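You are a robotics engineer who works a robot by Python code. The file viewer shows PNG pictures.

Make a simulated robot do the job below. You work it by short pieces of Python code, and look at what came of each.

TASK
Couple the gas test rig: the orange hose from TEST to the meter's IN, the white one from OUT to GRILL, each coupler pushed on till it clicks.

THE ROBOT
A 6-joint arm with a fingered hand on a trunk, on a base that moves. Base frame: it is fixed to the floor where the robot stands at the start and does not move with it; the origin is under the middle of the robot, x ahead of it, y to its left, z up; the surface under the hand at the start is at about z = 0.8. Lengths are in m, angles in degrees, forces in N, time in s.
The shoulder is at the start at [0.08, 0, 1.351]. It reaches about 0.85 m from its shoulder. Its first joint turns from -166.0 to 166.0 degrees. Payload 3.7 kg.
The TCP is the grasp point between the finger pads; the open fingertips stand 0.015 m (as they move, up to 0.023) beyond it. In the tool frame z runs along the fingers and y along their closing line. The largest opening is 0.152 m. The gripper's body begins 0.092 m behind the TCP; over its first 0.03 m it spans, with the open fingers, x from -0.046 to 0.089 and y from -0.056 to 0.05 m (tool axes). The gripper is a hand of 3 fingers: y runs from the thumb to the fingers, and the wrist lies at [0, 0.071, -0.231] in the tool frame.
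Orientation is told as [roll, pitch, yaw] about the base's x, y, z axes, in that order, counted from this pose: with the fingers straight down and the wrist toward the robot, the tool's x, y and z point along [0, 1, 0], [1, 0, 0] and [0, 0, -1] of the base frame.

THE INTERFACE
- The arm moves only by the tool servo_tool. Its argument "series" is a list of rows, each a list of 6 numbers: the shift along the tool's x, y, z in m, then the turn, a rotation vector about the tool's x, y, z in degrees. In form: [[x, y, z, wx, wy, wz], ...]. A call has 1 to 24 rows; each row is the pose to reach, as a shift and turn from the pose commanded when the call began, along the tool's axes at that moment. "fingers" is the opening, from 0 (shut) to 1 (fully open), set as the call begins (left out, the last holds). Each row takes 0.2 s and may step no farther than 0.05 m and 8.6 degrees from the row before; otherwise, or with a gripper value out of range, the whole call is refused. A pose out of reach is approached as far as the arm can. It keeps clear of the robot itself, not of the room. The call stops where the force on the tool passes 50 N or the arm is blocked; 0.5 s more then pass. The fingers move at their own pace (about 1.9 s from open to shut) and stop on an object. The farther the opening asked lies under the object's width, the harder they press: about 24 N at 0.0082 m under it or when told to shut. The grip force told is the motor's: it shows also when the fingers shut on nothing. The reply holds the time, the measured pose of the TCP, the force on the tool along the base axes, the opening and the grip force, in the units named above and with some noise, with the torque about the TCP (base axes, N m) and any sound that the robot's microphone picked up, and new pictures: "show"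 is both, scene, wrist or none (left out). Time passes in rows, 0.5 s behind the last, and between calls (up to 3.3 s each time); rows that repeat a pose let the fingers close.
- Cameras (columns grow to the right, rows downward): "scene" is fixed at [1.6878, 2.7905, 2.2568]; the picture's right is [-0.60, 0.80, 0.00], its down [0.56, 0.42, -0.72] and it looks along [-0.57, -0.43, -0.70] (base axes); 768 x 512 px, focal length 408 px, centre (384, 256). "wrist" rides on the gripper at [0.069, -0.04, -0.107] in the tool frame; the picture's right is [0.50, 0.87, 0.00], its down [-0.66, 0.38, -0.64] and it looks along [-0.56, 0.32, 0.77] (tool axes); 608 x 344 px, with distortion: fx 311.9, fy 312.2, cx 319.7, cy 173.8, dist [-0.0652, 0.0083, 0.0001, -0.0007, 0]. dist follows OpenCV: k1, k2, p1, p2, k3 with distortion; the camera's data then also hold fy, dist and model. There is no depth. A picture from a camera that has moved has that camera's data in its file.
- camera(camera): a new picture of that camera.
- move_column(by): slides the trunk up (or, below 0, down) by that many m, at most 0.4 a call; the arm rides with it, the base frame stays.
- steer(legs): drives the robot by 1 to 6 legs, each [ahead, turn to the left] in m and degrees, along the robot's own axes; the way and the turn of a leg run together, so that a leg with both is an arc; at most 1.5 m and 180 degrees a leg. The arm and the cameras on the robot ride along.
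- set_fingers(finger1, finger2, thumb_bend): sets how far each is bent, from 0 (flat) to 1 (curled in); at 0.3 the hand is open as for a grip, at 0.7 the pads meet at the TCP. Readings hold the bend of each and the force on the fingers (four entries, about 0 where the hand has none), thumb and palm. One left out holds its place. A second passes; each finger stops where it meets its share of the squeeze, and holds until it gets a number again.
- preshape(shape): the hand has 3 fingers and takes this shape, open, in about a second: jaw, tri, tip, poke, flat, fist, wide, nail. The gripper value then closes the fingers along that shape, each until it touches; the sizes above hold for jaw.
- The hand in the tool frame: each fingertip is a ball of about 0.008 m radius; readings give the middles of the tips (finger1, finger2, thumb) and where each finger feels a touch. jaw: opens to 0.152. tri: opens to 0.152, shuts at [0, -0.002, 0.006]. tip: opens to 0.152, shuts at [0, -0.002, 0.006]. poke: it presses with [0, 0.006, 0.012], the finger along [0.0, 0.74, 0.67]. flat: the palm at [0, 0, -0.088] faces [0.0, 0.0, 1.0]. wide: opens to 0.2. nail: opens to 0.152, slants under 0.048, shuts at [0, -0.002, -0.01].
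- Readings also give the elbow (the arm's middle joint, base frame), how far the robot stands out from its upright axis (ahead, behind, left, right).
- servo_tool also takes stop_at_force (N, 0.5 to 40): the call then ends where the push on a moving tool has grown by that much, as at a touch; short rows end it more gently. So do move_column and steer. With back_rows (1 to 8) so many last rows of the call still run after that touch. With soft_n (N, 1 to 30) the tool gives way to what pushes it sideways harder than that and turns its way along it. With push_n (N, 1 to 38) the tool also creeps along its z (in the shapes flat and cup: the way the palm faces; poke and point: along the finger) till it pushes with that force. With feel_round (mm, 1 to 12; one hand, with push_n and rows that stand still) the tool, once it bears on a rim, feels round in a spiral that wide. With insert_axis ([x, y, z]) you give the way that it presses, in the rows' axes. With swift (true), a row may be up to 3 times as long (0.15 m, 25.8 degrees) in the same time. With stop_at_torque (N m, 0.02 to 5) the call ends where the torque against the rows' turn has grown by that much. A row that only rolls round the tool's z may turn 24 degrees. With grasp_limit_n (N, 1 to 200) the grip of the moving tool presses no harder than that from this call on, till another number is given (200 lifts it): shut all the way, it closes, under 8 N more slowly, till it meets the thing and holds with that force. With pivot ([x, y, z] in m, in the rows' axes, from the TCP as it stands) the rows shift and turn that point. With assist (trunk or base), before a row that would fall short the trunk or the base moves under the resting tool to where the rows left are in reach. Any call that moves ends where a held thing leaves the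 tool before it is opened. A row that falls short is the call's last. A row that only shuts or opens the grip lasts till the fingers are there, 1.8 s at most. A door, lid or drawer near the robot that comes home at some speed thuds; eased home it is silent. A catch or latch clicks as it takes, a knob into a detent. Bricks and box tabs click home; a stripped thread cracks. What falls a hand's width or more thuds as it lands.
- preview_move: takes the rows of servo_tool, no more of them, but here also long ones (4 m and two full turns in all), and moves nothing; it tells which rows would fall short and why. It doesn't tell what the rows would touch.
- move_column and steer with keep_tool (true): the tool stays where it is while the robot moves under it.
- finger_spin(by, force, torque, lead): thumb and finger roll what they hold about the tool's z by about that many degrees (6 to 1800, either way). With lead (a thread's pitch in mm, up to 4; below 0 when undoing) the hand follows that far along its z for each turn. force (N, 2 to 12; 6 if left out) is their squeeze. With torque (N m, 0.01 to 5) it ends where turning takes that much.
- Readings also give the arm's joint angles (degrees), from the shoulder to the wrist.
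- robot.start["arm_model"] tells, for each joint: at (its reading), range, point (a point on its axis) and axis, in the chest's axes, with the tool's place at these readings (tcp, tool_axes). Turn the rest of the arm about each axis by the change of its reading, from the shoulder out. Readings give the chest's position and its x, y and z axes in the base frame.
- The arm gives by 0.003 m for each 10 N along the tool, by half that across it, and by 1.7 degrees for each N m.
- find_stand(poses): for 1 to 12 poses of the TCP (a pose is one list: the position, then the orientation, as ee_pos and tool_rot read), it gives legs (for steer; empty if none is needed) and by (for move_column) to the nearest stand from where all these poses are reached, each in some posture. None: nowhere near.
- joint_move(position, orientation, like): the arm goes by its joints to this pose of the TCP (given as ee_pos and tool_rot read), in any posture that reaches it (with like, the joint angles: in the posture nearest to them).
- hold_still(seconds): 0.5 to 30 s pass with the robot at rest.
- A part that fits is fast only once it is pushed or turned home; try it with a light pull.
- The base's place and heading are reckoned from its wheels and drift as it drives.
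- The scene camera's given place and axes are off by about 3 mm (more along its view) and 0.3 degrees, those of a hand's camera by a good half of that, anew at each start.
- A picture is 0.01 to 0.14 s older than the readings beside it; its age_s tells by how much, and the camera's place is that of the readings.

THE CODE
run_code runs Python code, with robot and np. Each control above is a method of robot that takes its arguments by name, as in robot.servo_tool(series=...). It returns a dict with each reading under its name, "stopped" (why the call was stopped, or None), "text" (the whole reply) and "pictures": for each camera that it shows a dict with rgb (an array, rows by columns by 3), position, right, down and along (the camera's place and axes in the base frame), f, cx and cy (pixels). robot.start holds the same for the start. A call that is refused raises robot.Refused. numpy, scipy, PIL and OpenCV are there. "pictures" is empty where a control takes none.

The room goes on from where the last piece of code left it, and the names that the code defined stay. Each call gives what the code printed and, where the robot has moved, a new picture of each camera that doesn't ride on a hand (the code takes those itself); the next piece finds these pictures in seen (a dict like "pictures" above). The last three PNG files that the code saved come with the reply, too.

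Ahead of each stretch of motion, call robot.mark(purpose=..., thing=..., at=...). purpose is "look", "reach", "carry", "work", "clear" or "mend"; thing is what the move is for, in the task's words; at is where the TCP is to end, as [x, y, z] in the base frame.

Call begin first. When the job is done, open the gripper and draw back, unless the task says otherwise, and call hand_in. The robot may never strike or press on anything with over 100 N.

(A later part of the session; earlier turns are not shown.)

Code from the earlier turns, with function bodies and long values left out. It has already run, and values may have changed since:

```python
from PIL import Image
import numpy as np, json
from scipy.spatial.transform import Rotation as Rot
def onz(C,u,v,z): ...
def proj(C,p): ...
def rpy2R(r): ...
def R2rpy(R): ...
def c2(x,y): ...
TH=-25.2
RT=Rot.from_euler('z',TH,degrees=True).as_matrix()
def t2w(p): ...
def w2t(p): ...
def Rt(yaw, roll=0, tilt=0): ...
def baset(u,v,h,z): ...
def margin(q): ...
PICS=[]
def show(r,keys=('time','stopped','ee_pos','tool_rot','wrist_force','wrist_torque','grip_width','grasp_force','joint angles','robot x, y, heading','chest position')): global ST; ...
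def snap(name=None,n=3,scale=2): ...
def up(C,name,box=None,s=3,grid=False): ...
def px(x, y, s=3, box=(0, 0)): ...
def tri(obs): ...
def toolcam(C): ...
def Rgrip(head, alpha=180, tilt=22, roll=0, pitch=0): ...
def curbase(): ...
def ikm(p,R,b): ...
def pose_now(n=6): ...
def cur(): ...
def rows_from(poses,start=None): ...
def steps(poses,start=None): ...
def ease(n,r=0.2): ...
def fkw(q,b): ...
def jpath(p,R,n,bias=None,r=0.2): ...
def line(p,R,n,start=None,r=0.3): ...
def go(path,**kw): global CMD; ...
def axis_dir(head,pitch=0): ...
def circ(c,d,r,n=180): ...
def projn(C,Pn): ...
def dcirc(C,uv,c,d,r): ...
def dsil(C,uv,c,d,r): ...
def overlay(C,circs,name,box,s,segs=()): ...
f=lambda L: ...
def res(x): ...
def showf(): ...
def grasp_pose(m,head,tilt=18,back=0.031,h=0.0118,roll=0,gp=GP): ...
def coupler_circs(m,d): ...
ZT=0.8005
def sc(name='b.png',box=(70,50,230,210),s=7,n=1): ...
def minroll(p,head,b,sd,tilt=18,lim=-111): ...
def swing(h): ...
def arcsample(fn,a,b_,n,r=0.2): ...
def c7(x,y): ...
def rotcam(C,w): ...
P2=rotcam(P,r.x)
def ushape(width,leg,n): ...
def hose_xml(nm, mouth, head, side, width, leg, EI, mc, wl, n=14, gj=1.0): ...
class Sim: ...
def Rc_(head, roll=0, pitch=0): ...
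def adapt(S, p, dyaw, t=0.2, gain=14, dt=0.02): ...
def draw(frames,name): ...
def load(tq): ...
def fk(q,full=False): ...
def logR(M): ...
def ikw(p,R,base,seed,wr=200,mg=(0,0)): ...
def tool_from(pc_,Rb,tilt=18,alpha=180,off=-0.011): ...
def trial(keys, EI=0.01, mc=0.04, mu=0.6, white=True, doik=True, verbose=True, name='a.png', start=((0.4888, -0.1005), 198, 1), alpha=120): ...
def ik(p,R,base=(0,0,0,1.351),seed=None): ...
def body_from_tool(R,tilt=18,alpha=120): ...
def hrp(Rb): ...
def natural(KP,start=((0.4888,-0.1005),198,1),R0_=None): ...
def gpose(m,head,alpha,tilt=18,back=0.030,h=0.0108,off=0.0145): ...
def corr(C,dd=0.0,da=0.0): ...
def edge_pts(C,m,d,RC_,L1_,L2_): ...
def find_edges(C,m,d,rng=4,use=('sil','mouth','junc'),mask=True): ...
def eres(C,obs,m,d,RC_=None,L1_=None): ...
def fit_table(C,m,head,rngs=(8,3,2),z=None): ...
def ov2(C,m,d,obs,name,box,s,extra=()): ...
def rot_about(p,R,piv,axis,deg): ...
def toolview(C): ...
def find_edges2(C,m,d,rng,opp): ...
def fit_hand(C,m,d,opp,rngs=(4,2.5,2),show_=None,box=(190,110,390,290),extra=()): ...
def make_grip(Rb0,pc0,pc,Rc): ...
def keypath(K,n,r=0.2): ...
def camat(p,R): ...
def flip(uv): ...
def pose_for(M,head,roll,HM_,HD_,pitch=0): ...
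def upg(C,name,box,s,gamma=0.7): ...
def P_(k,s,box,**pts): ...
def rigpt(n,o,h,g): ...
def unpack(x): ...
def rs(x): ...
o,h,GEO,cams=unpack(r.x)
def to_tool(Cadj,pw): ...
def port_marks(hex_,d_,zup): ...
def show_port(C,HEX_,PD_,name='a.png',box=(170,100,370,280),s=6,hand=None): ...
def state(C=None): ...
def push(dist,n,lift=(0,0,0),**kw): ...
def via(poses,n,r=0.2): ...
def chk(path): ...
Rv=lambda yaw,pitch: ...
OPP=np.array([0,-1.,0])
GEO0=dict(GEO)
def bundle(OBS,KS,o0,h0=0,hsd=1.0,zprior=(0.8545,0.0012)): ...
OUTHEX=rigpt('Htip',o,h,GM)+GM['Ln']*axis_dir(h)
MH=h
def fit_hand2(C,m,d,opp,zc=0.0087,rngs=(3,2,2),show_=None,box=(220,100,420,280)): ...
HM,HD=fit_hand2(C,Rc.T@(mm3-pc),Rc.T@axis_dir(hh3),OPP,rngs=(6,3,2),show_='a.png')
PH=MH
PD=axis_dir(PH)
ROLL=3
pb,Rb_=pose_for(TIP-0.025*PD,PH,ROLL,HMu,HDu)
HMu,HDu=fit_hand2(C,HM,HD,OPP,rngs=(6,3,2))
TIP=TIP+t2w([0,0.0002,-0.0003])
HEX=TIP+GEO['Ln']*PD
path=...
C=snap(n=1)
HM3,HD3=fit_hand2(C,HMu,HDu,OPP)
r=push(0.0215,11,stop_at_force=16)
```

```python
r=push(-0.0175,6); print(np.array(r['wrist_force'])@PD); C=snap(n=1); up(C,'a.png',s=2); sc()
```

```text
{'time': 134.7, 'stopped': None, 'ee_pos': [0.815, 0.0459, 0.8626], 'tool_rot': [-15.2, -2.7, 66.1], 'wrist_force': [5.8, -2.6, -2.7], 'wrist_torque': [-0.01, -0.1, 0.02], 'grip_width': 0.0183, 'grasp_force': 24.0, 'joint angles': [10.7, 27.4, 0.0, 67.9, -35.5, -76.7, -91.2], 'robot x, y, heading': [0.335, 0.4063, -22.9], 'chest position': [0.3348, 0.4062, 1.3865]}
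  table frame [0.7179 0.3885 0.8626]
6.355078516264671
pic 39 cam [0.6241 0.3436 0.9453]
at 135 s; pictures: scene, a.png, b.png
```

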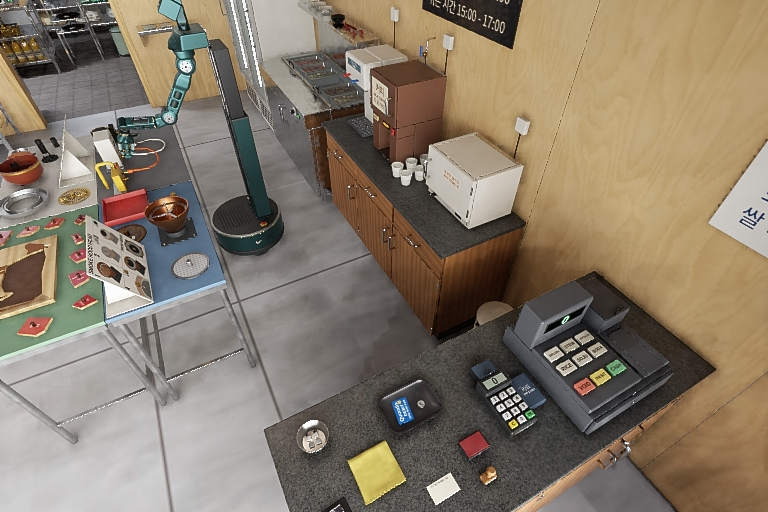

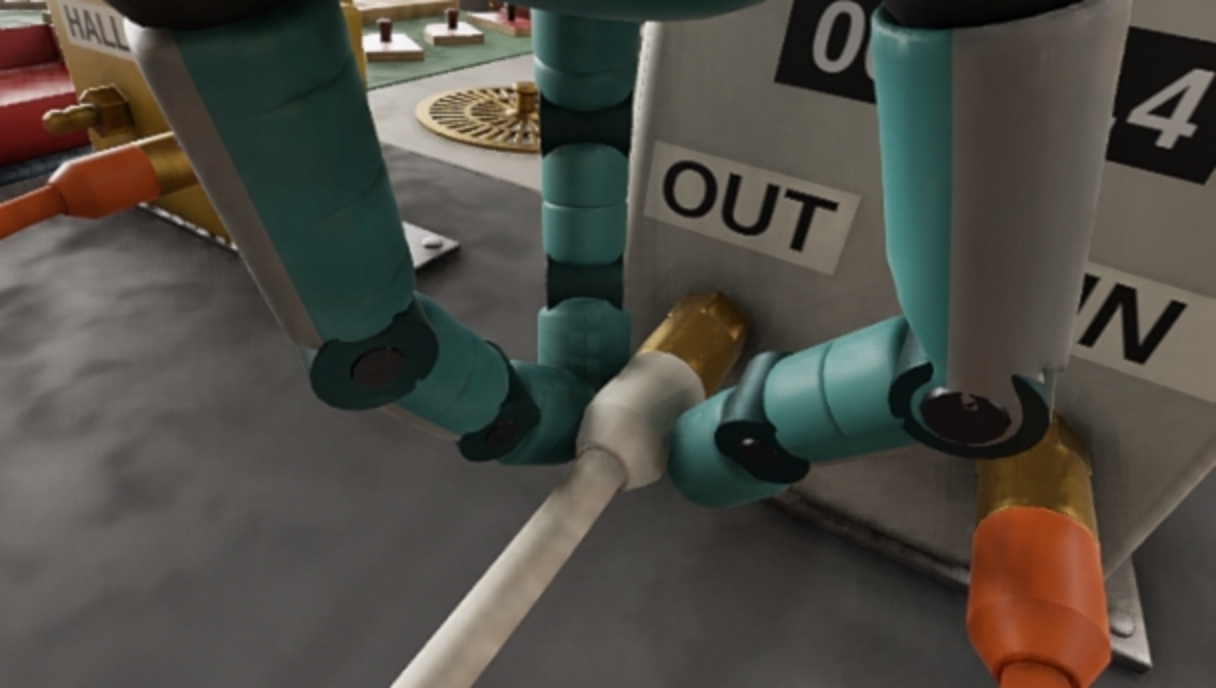

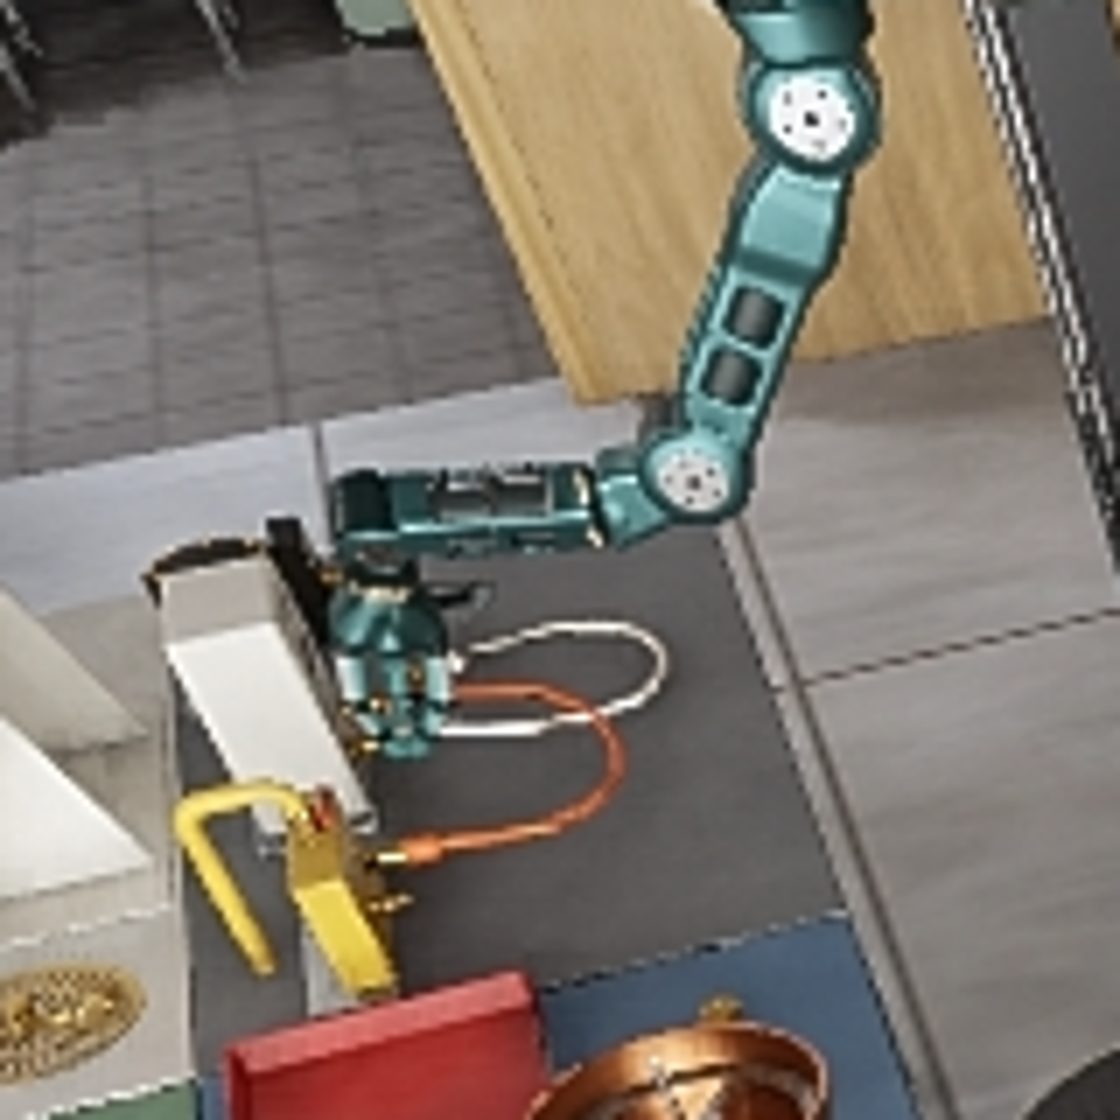

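```python
pc,Rc=cur()
end=t2w([0.66,0.39,0.94])
robot.mark(purpose='clear',thing='white hose coupler on OUT',at=end.round(3).tolist())
r=push(0.003,1)
r=robot.set_fingers(finger1=0.695,finger2=0.695,thumb_bend=0.51); show(r)
pc,Rc=cur()
path=via([(pc,Rc),(pc+t2w([-0.008,0.002,0.022]),Rc),(pc+t2w([-0.03,0.002,0.052]),Rc),(end,Rc)],6)
chk(path)
r=go(path)
C=snap(n=1); up(C,'a.png',s=2); sc()
for p in [(160,105),(200,100),(150,110),(265,125),(320,195)]: print(p,w2t(onz(P2,*p,0)))
```

```text
{'time': 135.2, 'stopped': None, 'ee_pos': [0.8151, 0.0459, 0.8626], 'tool_rot': [-15.1, -2.7, 66.1], 'wrist_force': [3.7, -1.2, -2.5], 'wrist_torque': [-0.02, -0.02, 0.0], 'grip_width': 0.0183, 'grasp_force': 24.2, 'joint angles': [10.7, 27.6, 0.0, 67.3, -35.5, -76.6, -91.1], 'robot x, y, heading': [0.3349, 0.4063, -22.9], 'chest position': [0.3328, 0.4079, 1.3874]}
  table frame [0.718  0.3886 0.8626]
{'time': 136.4, 'stopped': None, 'ee_pos': [0.8117, 0.0465, 0.8632], 'tool_rot': [-14.7, -2.7, 66.1], 'wrist_force': [0.3, 0.1, 0.0], 'wrist_torque': [0.0, -0.03, -0.01], 'grip_width': 0.0334, 'grasp_force': 0.3, 'joint angles': [10.7, 27.6, 0.0, 67.4, -35.5, -76.9, -91.3], 'robot x, y, heading': [0.3348, 0.4064, -22.9], 'chest position': [0.3329, 0.407, 1.3874]}
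  table frame [0.7146 0.3877 0.8632]
(np.float64(0.01856196715595342), np.float64(0.0)) [(71, -79, 0), (77, -83, 0), (83, -87, 0), (89, -90, 0), (94, -93, 0), (97, -95, 0)]
{'time': 138.1, 'stopped': None, 'ee_pos': [0.7647, 0.0714, 0.9383], 'tool_rot': [-14.8, -2.6, 65.9], 'wrist_force': [-0.2, 0.4, 0.3], 'wrist_torque': [0.03, -0.02, -0.02], 'grip_width': 0.0351, 'grasp_force': 0.1, 'joint angles': [11.5, 19.9, 0.0, 96.7, -34.3, -94.2, -104.4], 'robot x, y, heading': [0.3349, 0.4063, -22.9], 'chest position': [0.3331, 0.4069, 1.3874]}
  table frame [0.6615 0.3902 0.9383]
pic 40 cam [0.5686 0.3436 1.0214]
(160, 105) [ 0.4937 -2.4843  0.    ]
(200, 100) [ 0.0226 -2.3864  0.    ]
(150, 110) [ 0.6206 -2.3959  0.    ]
(265, 125) [-0.5152 -1.3213  0.    ]
(320, 195) [-0.5694  0.2542  0.    ]
at 138 s; pictures: scene, a.png, b.png
```

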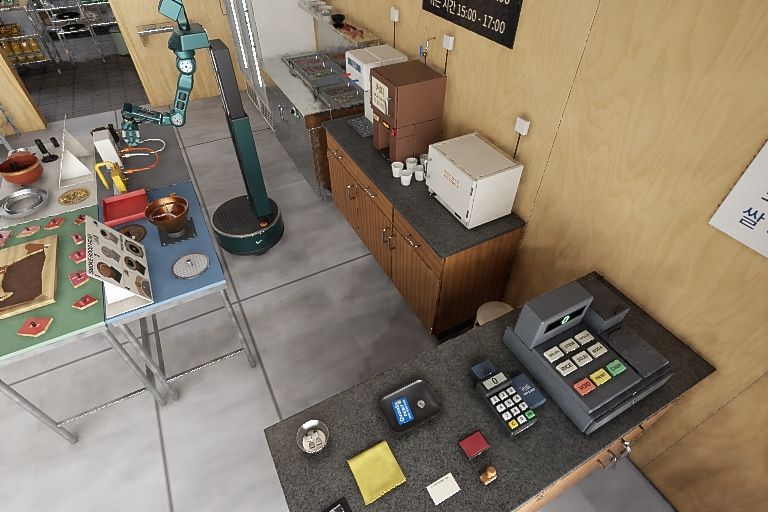

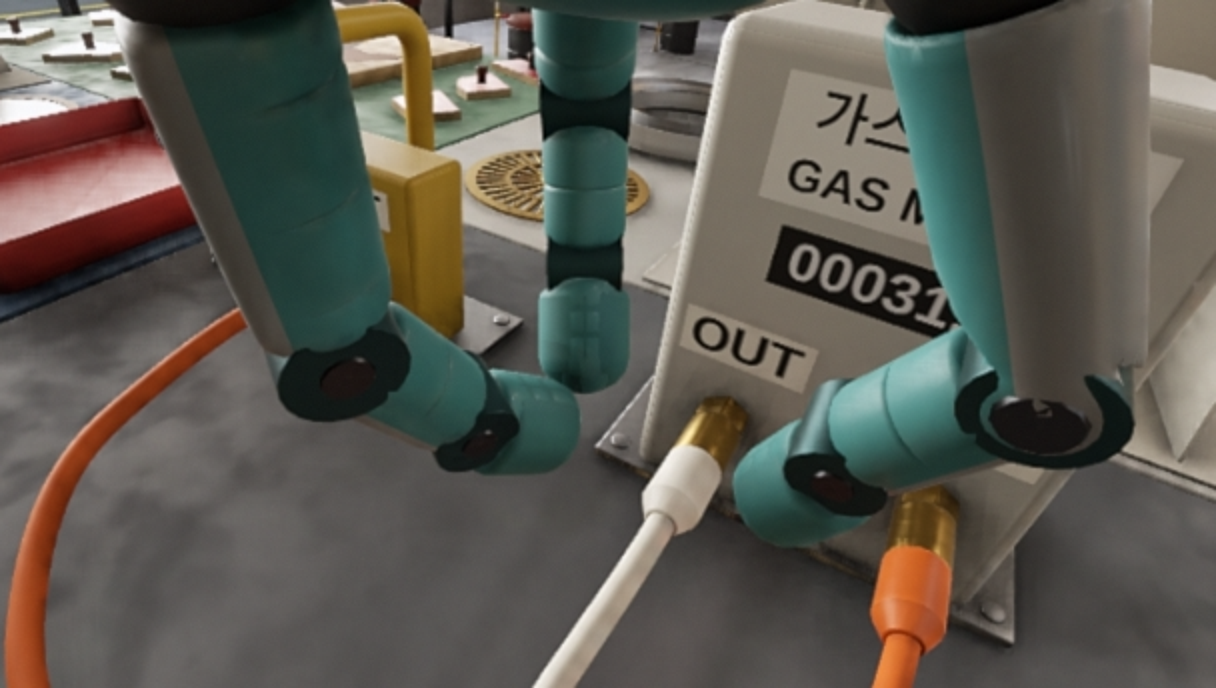

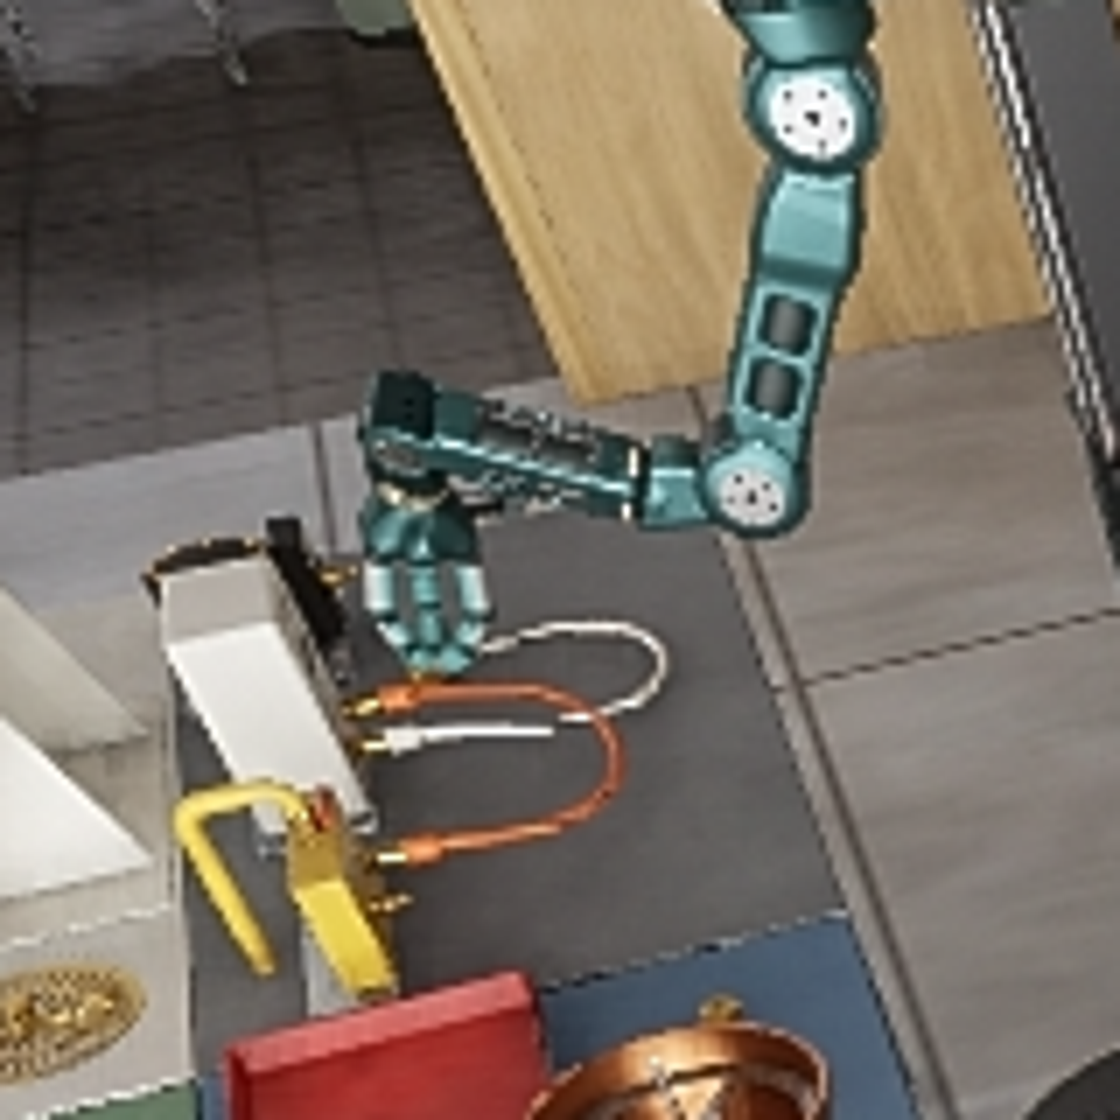

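```python
print('GRILL tip',w2t(onz(P2,*c7(353,571),0.854)),'base',w2t(onz(P2,*c7(325,577),0.854)))
print('HALL tip',w2t(onz(P2,*c7(408,901),0.854)),'OUT',w2t(onz(P2,*c7(365,745),0.854)),'IN',w2t(onz(P2,*c7(353,710),0.854)))
for p in [(490,648),(520,638),(560,627),(600,625),(640,635),(663,660),(650,690),(610,712),(560,722),(500,730),(430,737)]: print(p,w2t(onz(P2,*c7(*p),0.806)),w2t(onz(P2,*c7(*p),0.85)))
print(HMu,HDu)
for vb in (0.15,0.18,0.21,0.25):
  for hd in (0,-15,-30):
    b=baset(0.127+0.08*np.cos(np.radians(hd)),vb+0.08*np.sin(np.radians(hd)),hd,1.387)
    b2=baset(0.127,vb,hd,1.387)
    o=[]
    for (p,R) in [gpose(t2w([0.715,0.17,0.811]),20,180,back=0.0325,h=0.009,off=0.016),gpose(t2w([0.715,0.17,0.811]),35,180,back=0.0325,h=0.009,off=0.016),pose_for(t2w([0.765,0.03,0.854]),0,0,HMu,HDu,3),pose_for(t2w([0.765,-0.02,0.854]),0,0,HMu,HDu,3)]:
        q,e_=ik(p,R,b2,ST['joint angles']); o.append((q.round().astype(int).tolist(),round(e_)))
    print(vb,hd,o)
print(curbase())
```

```text
GRILL tip [ 0.7402 -0.0094  0.854 ] base [ 0.7661 -0.0095  0.854 ]
HALL tip [0.737  0.6622 0.854 ] OUT [0.7524 0.363  0.854 ] IN [0.7582 0.2886 0.854 ]
(490, 648) [0.6423 0.1231 0.806 ] [0.6331 0.2177 0.85  ]
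(520, 638) [0.6135 0.1162 0.806 ] [0.6051 0.2111 0.85  ]
(560, 627) [0.5751 0.1122 0.806 ] [0.568  0.2071 0.85  ]
(600, 625) [0.5386 0.1278 0.806 ] [0.5326 0.2223 0.85  ]
(640, 635) [0.5052 0.1694 0.806 ] [0.5002 0.2626 0.85  ]
(663, 660) [0.4913 0.2338 0.806 ] [0.4867 0.3251 0.85  ]
(650, 690) [0.5105 0.2894 0.806 ] [0.5053 0.379  0.85  ]
(610, 712) [0.5505 0.3147 0.806 ] [0.5441 0.4035 0.85  ]
(560, 722) [0.5958 0.3108 0.806 ] [0.588  0.3998 0.85  ]
(500, 730) [0.6489 0.2983 0.806 ] [0.6395 0.3876 0.85  ]
(430, 737) [0.71   0.2791 0.806 ] [0.6987 0.369  0.85  ]
[-0.0337 -0.0136  0.0177] [-0.9661 -0.0186  0.2576]
0.15 0 [([-10, 15, 0, 76, -39, -70, -87], 0), ([-5, 13, 0, 79, -30, -60, -106], 0), ([5, 27, 0, 66, -40, -75, -85], 0), ([11, 28, 0, 64, -38, -70, -89], 0)]
0.15 -15 [([-28, 16, 0, 74, -40, -72, -84], 0), ([-23, 14, 0, 78, -32, -61, -103], 0), ([-13, 27, 0, 66, -41, -77, -83], 0), ([-7, 28, 0, 64, -39, -72, -87], 0)]
0.15 -30 [([-45, 19, 0, 70, -41, -72, -81], 0), ([-40, 16, 0, 75, -34, -62, -99], 0), ([-30, 29, 0, 63, -41, -77, -80], 0), ([-24, 29, 0, 62, -40, -73, -85], 0)]
0.18 0 [([-5, 14, 0, 77, -37, -68, -91], 0), ([0, 13, 0, 79, -28, -57, -111], 0), ([8, 28, 0, 65, -39, -72, -88], 0), ([15, 30, 0, 61, -37, -67, -92], 0)]
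0.18 -15 [([-23, 15, 0, 76, -38, -69, -88], 0), ([-18, 13, 0, 78, -30, -59, -107], 0), ([-9, 28, 0, 65, -40, -74, -86], 0), ([-3, 29, 0, 62, -38, -69, -90], 0)]
0.18 -30 [([-41, 17, 0, 72, -39, -70, -85], 0), ([-36, 15, 0, 76, -31, -60, -104], 0), ([-27, 29, 0, 63, -41, -75, -83], 0), ([-21, 30, 0, 61, -39, -70, -87], 0)]
0.21 0 [([-1, 14, 0, 77, -36, -65, -95], 0), ([5, 13, 0, 79, -25, -55, -116], 0), ([12, 29, 0, 63, -38, -69, -90], 0), ([18, 32, 0, 58, -36, -64, -94], 0)]
0.21 -15 [([-19, 15, 0, 76, -37, -67, -92], 0), ([-14, 13, 0, 79, -27, -57, -112], 0), ([-5, 29, 0, 64, -39, -71, -88], 0), ([1, 31, 0, 59, -37, -66, -92], 0)]
0.21 -30 [([-37, 16, 0, 74, -38, -68, -89], 0), ([-32, 15, 0, 76, -29, -57, -109], 0), ([-23, 30, 0, 62, -40, -72, -86], 0), ([-17, 32, 0, 58, -38, -67, -90], 0)]
0.25 0 [([5, 14, 0, 77, -33, -62, -100], 0), ([11, 14, 0, 78, -21, -53, -122], 0), ([17, 31, 0, 59, -37, -65, -93], 0), ([23, 35, 0, 52, -36, -59, -96], 0)]
0.25 -15 [([-13, 15, 0, 77, -34, -63, -97], 0), ([-8, 14, 0, 78, -23, -54, -119], 0), ([-1, 30, 0, 60, -37, -67, -91], 0), ([5, 34, 0, 54, -36, -61, -95], 0)]
0.25 -30 [([-31, 16, 0, 74, -36, -65, -94], 0), ([-26, 15, 0, 76, -25, -55, -115], 0), ([-18, 31, 0, 59, -38, -68, -89], 0), ([-12, 34, 0, 53, -37, -63, -92], 0)]
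(0.3331, 0.4069, -22.9, 1.3874)
at 138 s; pictures: none, as the robot has not moved
```

```python
from PIL import ImageDraw
def drive(x,legs):
    u,v,h=x
    for s,a in legs:
        if abs(a)<1e-6: u+=s*np.cos(np.radians(h)); v+=s*np.sin(np.radians(h))
        else:
            R_=s/np.radians(a); u+=R_*(np.sin(np.radians(h+a))-np.sin(np.radians(h))); v-=R_*(np.cos(np.radians(h+a))-np.cos(np.radians(h))); h+=a
    return np.array([u,v,h])
x,y,h=ST['robot x, y, heading']; X0=np.r_[w2t([x,y,0])[:2],h-TH]; print(X0)
C=PICS[40]; im=Image.fromarray(C['rgb'][::-1,::-1]).resize((1216,688)); dr=ImageDraw.Draw(im)
for a,col in ((72,'red'),(77,'yellow'),(82,'lime'),(87,'blue')):
    X1=drive(X0,[(-0.05,-92.3),(0.29,0),(0.05,a)]); print(a,X1)
    for nm,P in (('G',[0.745,0.0,0.854]),('L',[0.766,0.0,0.89]),('w',[0.70,0.14,0.811])):
        d=np.array(P)-np.r_[X1[:2],0]; Q=Rot.from_euler('z',X0[2]-X1[2],degrees=True).as_matrix()@d+np.r_[X0[:2],0]
        uv=proj(C,t2w(Q)); xx,yy=(607-uv[0])*2,(343-uv[1])*2; dr.ellipse([xx-5,yy-5,xx+5,yy+5],outline=col); dr.text((xx+6,yy),nm+str(a),fill=col)
im.save('a.png'); sc('b.png',(190,170,310,270),8)
```

```text
[0.13   0.5102 2.3   ]
72 [  0.1252   0.2134 -18.    ]
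77 [  0.1266   0.215  -13.    ]
82 [ 0.1278  0.2166 -8.    ]
87 [ 0.129   0.2184 -3.    ]
at 138 s; pictures: a.png, b.png
```

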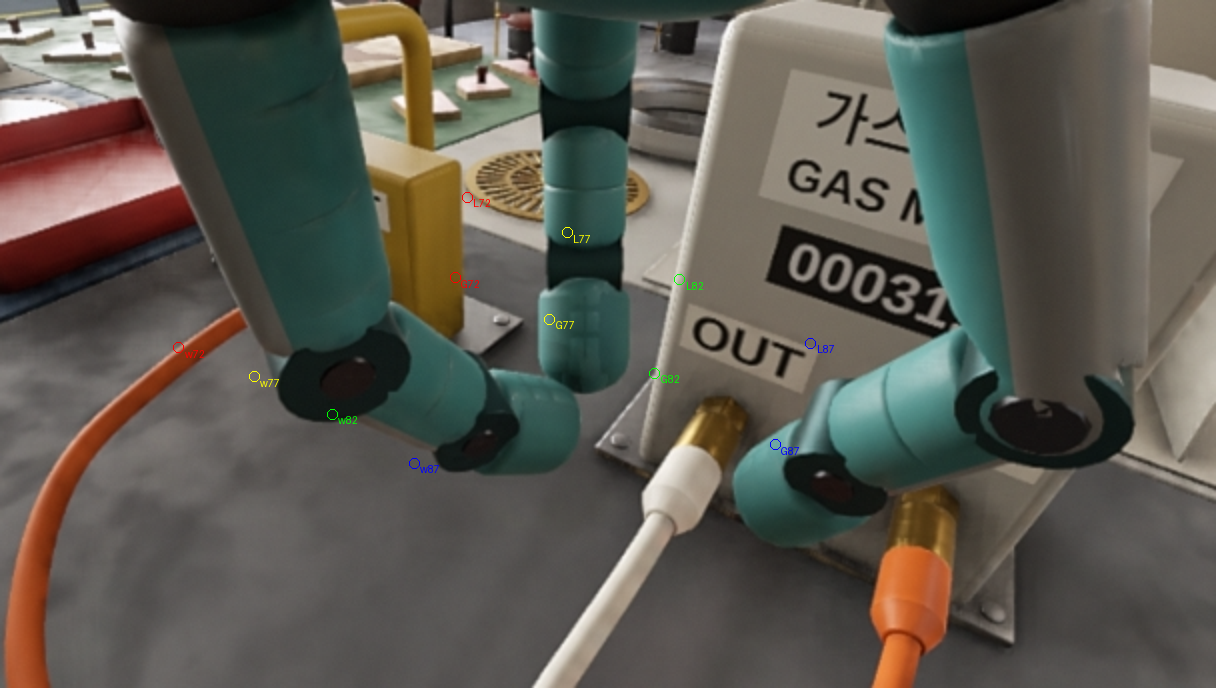

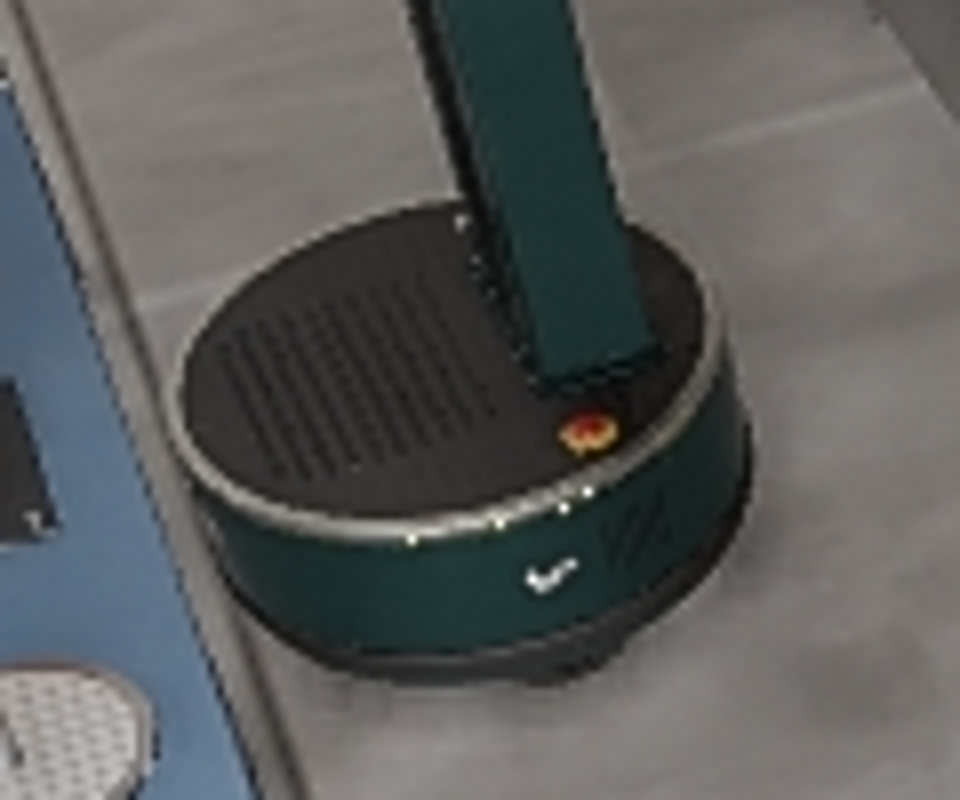

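```python
robot.mark(purpose='reach',thing="white hose's free coupler",at=t2w([0.585,-0.08,0.938]).round(3).tolist())
r=robot.steer(legs=[[-0.05,-92.3],[0.29,0],[0.05,72]]); show(r)
x,y,h=ST['robot x, y, heading']; print(w2t([x,y,0]),h-TH)
C=snap(n=3); upg(C,'a.png',(0,0,608,344),2,0.8); sc()
```

```text
{'time': 147.4, 'stopped': None, 'ee_pos': [0.5084, -0.3259, 0.9379], 'tool_rot': [-14.7, -2.7, 46.8], 'wrist_force': [0.1, 0.3, 0.7], 'wrist_torque': [0.01, -0.02, 0.03], 'grip_width': 0.0351, 'grasp_force': 0.1, 'joint angles': [11.5, 20.0, 0.0, 96.5, -34.3, -94.2, -104.3], 'robot x, y, heading': [0.2099, 0.1309, -42.4], 'chest position': [0.2107, 0.1345, 1.3871]}
  table frame [ 0.5988 -0.0784  0.9379]
[0.1342 0.2078 0.    ] -17.2
pic 41 cam [ 0.4951 -0.0899  1.0214]
at 147 s; pictures: scene, a.png, b.png
```

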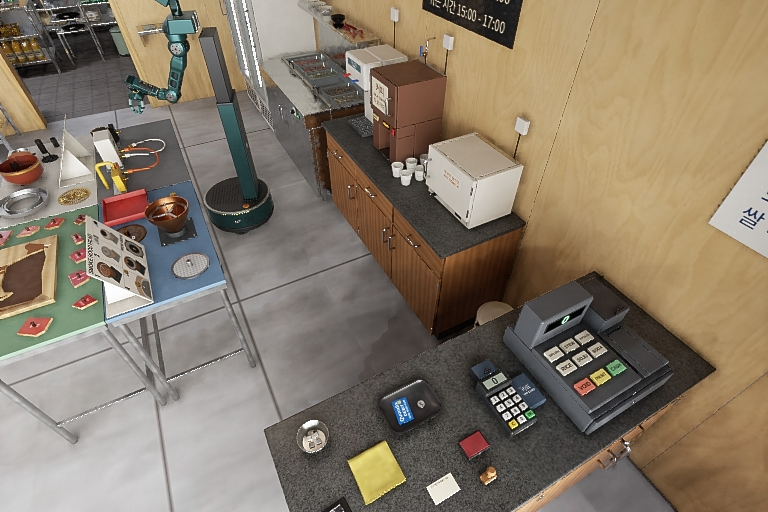

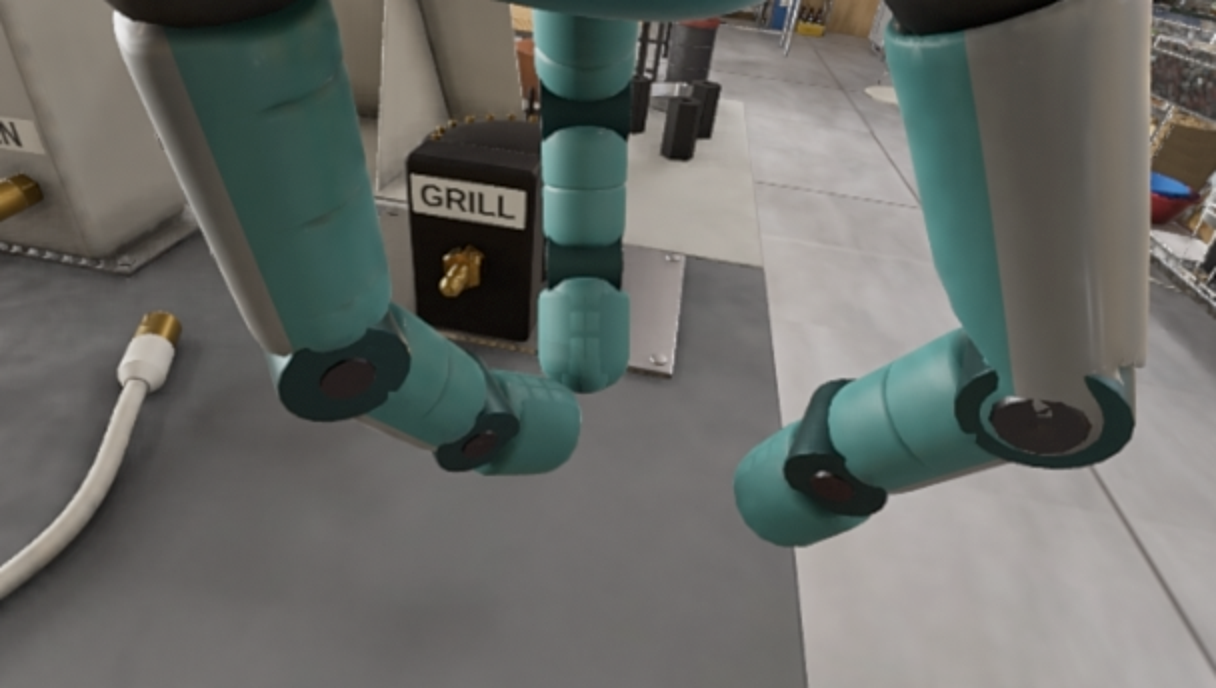

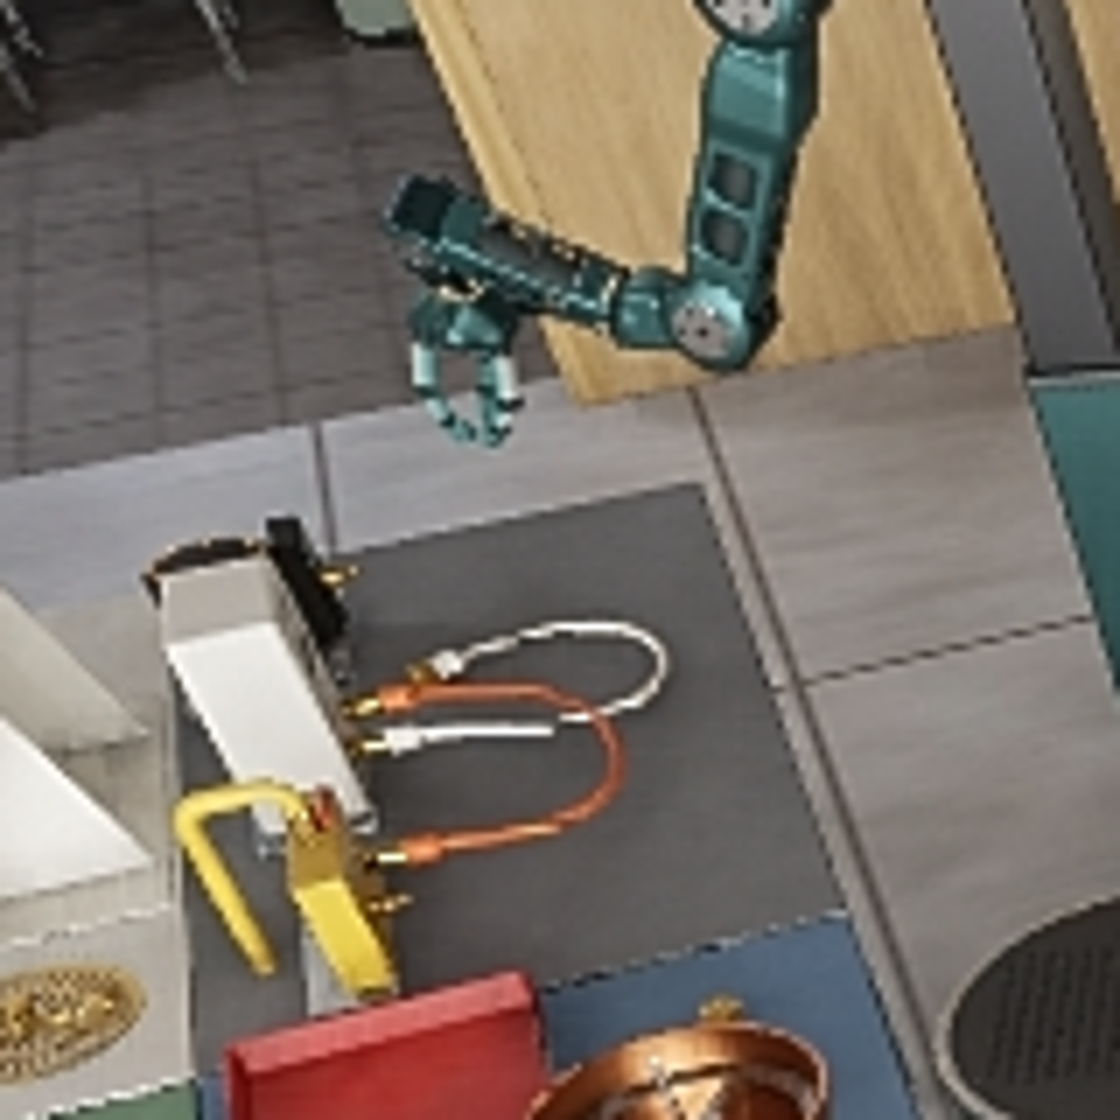

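```python
C=PICS[41]; D=corr(C)
m0=onz(D,*px(163,321,2),0.811); c0=onz(D,*px(139,380,2),0.811); d=w2t(m0)-w2t(c0); h0=np.degrees(np.arctan2(d[1],d[0])); print(w2t(m0),h0)
mm,hh,obs=fit_table(D,m0,h0,rngs=(6,3,2))
ov2(D,mm,axis_dir(hh),obs,'a.png',(480,110,580,210),8)
upg(C,'b.png',(195,75,285,185),10,0.6)
for p in [(764,268),(778,400),(796,560),(805,686),(686,256),(673,378),(630,372),(630,247)]: print(p,w2t(onz(D,*px(*p,2),ZT)))
print(GEO,GEO0)
```

```text
[0.7304 0.1771 0.811 ] 27.356164393685347
fit [ 0.7252  0.1743 27.8616] n 47 rms 0.26
(764, 268) [ 0.937  -0.1689  0.8005]
(778, 400) [ 0.7783 -0.1685  0.8005]
(796, 560) [ 0.6714 -0.1693  0.8005]
(805, 686) [ 0.6165 -0.1682  0.8005]
(686, 256) [ 0.9346 -0.1086  0.8005]
(673, 378) [ 0.7803 -0.1087  0.8005]
(630, 372) [ 0.7784 -0.0839  0.8005]
(630, 247) [ 0.9337 -0.0648  0.8005]
{'dv': np.float64(0.08027696582350495), 'Ln': np.float64(0.019547783835822962), 'Lh': np.float64(0.01162098116834148), 'Rh': np.float64(0.010728056791179228), 'z0': np.float64(0.0250014447846759), 'z1': np.float64(0.04483092960777676), 'lw': np.float64(0.029736455928368696)} {'dv': np.float64(0.08027696582350495), 'Ln': np.float64(0.019547783835822962), 'Lh': np.float64(0.01162098116834148), 'Rh': np.float64(0.010728056791179228), 'z0': np.float64(0.0250014447846759), 'z1': np.float64(0.04483092960777676), 'lw': np.float64(0.029736455928368696)}
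at 147 s; pictures: a.png, b.png
```

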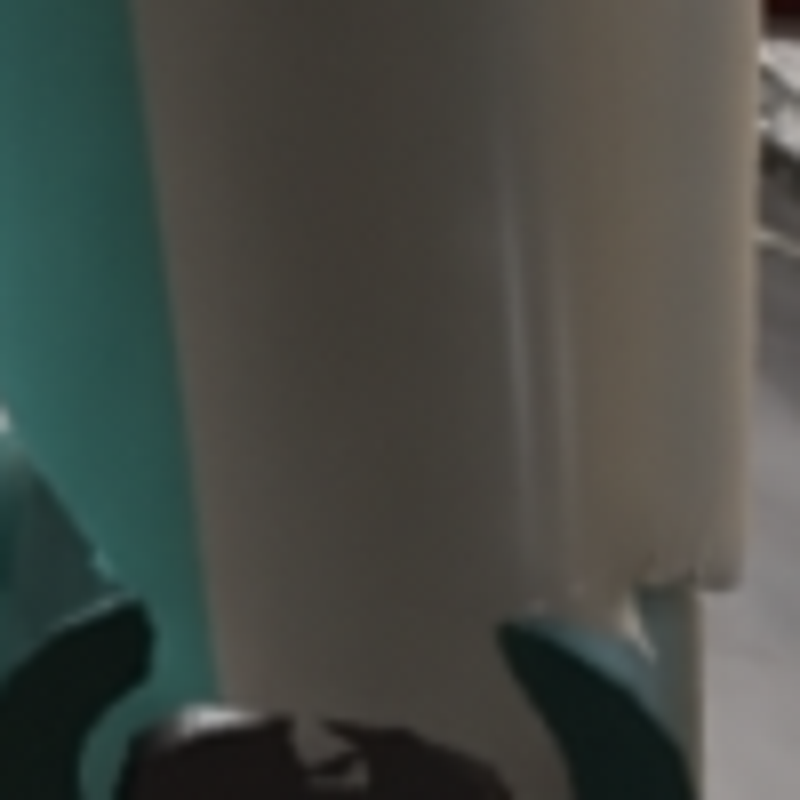

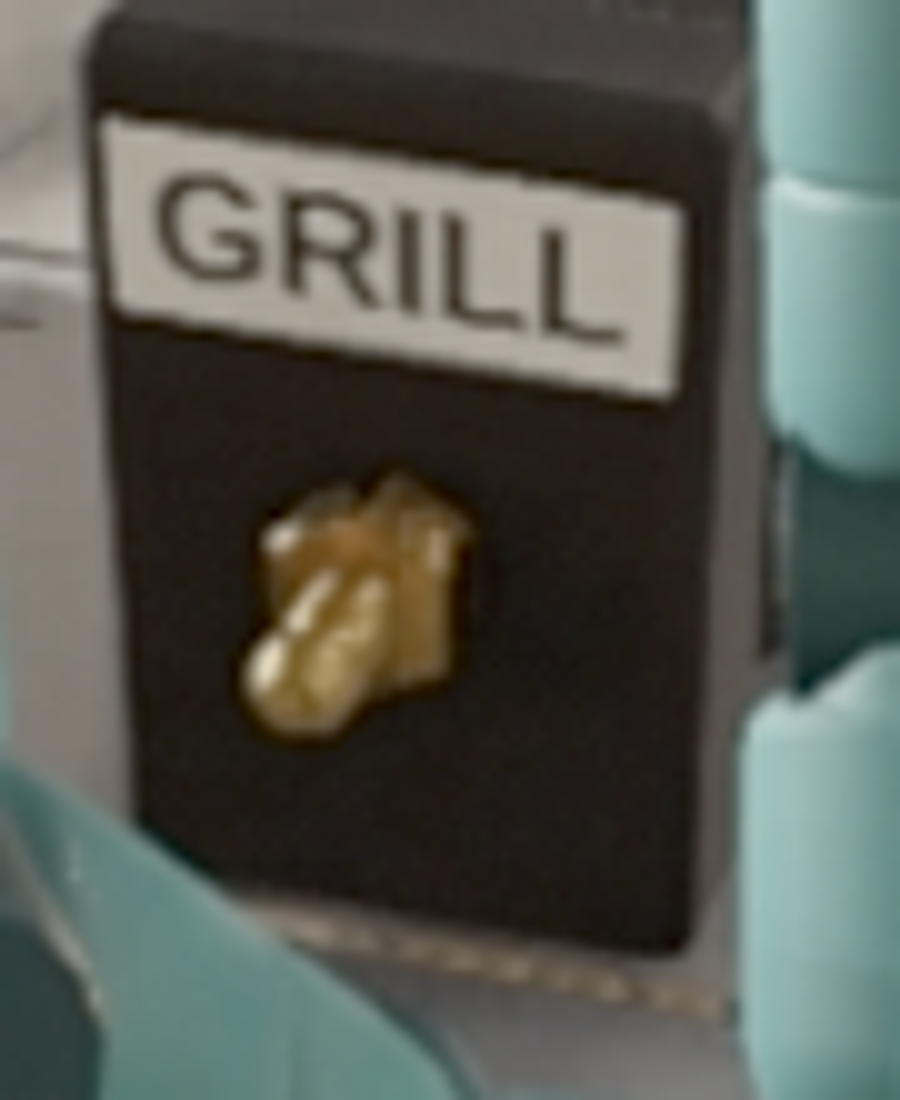

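```python
box=(195,75)
OBSG=P_(41,10,box,tip=(300,690),lTL=(104,117),lTR=(686,207),lBR=(674,403),lBL=(116,307),f2=(440,680),f1=(440,562),f5=(268,545),b1=(470,520),b0=(395,470))
o,h,g,cams=bundle(OBSG,[41],[0.755,0.0,0.854])
pg,Rg=gpose(mm,hh,180,back=0.0325,h=0.009,off=0.016)
pc,Rc=cur(); ph=pg+[0,0,0.028]
Rm=Rc@Rot.from_rotvec(0.85*Rot.from_matrix(Rc.T@Rg).as_rotvec()).as_matrix()
path=via([(pc,Rc),(pc*0.18+ph*0.82+[0,0,0.02],Rm),(ph,Rg)],11)
print([w2t(p).round(3).tolist() for p,R in path]); chk(path)
robot.mark(purpose='reach',thing="white hose's free coupler",at=pg.round(3).tolist())
r=go(path)
C=snap(n=3); mm2,hh2,obs=fit_table(corr(C),mm,hh); ov2(corr(C),mm2,axis_dir(hh2),obs,'b.png',(220,120,420,300),5); up(C,'a.png',s=2)
```

```text
hex front [0.7681 0.0123 0.8542] head -0.1 {'dv': 0.0803, 'Ln': 0.0192, 'Lh': 0.0117, 'Rh': 0.0107, 'z0': 0.0237, 'z1': 0.0449, 'lw': 0.0306} sd [0.0028 0.0014 0.0012 0.6552] worst 4.1 med 0.41
[[0.0, 0.0, 0.1]]
[[0.602, -0.069, 0.936], [0.61, -0.047, 0.931], [0.62, -0.018, 0.924], [0.63, 0.011, 0.917], [0.64, 0.039, 0.91], [0.65, 0.068, 0.902], [0.66, 0.096, 0.894], [0.67, 0.124, 0.883], [0.679, 0.15, 0.867], [0.685, 0.168, 0.853], [0.687, 0.172, 0.844]]
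(np.float64(0.031286184608934134), np.float64(5.574824051497253)) [(97, -94, 0), (98, -92, 0), (99, -90, 0), (99, -88, 0), (99, -85, 0), (98, -82, 0), (96, -79, 0), (94, -76, 0), (89, -72, 0), (85, -68, 0), (83, -67, 0)]
{'time': 150.0, 'stopped': None, 'ee_pos': [0.694, -0.1336, 0.8447], 'tool_rot': [-18.1, -0.1, 92.5], 'wrist_force': [-0.3, -0.2, 0.6], 'wrist_torque': [-0.01, -0.01, 0.0], 'grip_width': 0.0351, 'grasp_force': 0.1, 'joint angles': [-19.2, 14.0, 0.0, 83.6, -31.2, -67.0, -104.3], 'robot x, y, heading': [0.2099, 0.131, -42.4], 'chest position': [0.2104, 0.1347, 1.3871]}
  table frame [0.6848 0.1746 0.8447]
pic 42 cam [0.617  0.0917 0.9244]
fit [ 0.7254  0.1743 27.2272] n 48 rms 0.49
at 150 s; pictures: scene, b.png, a.png
```

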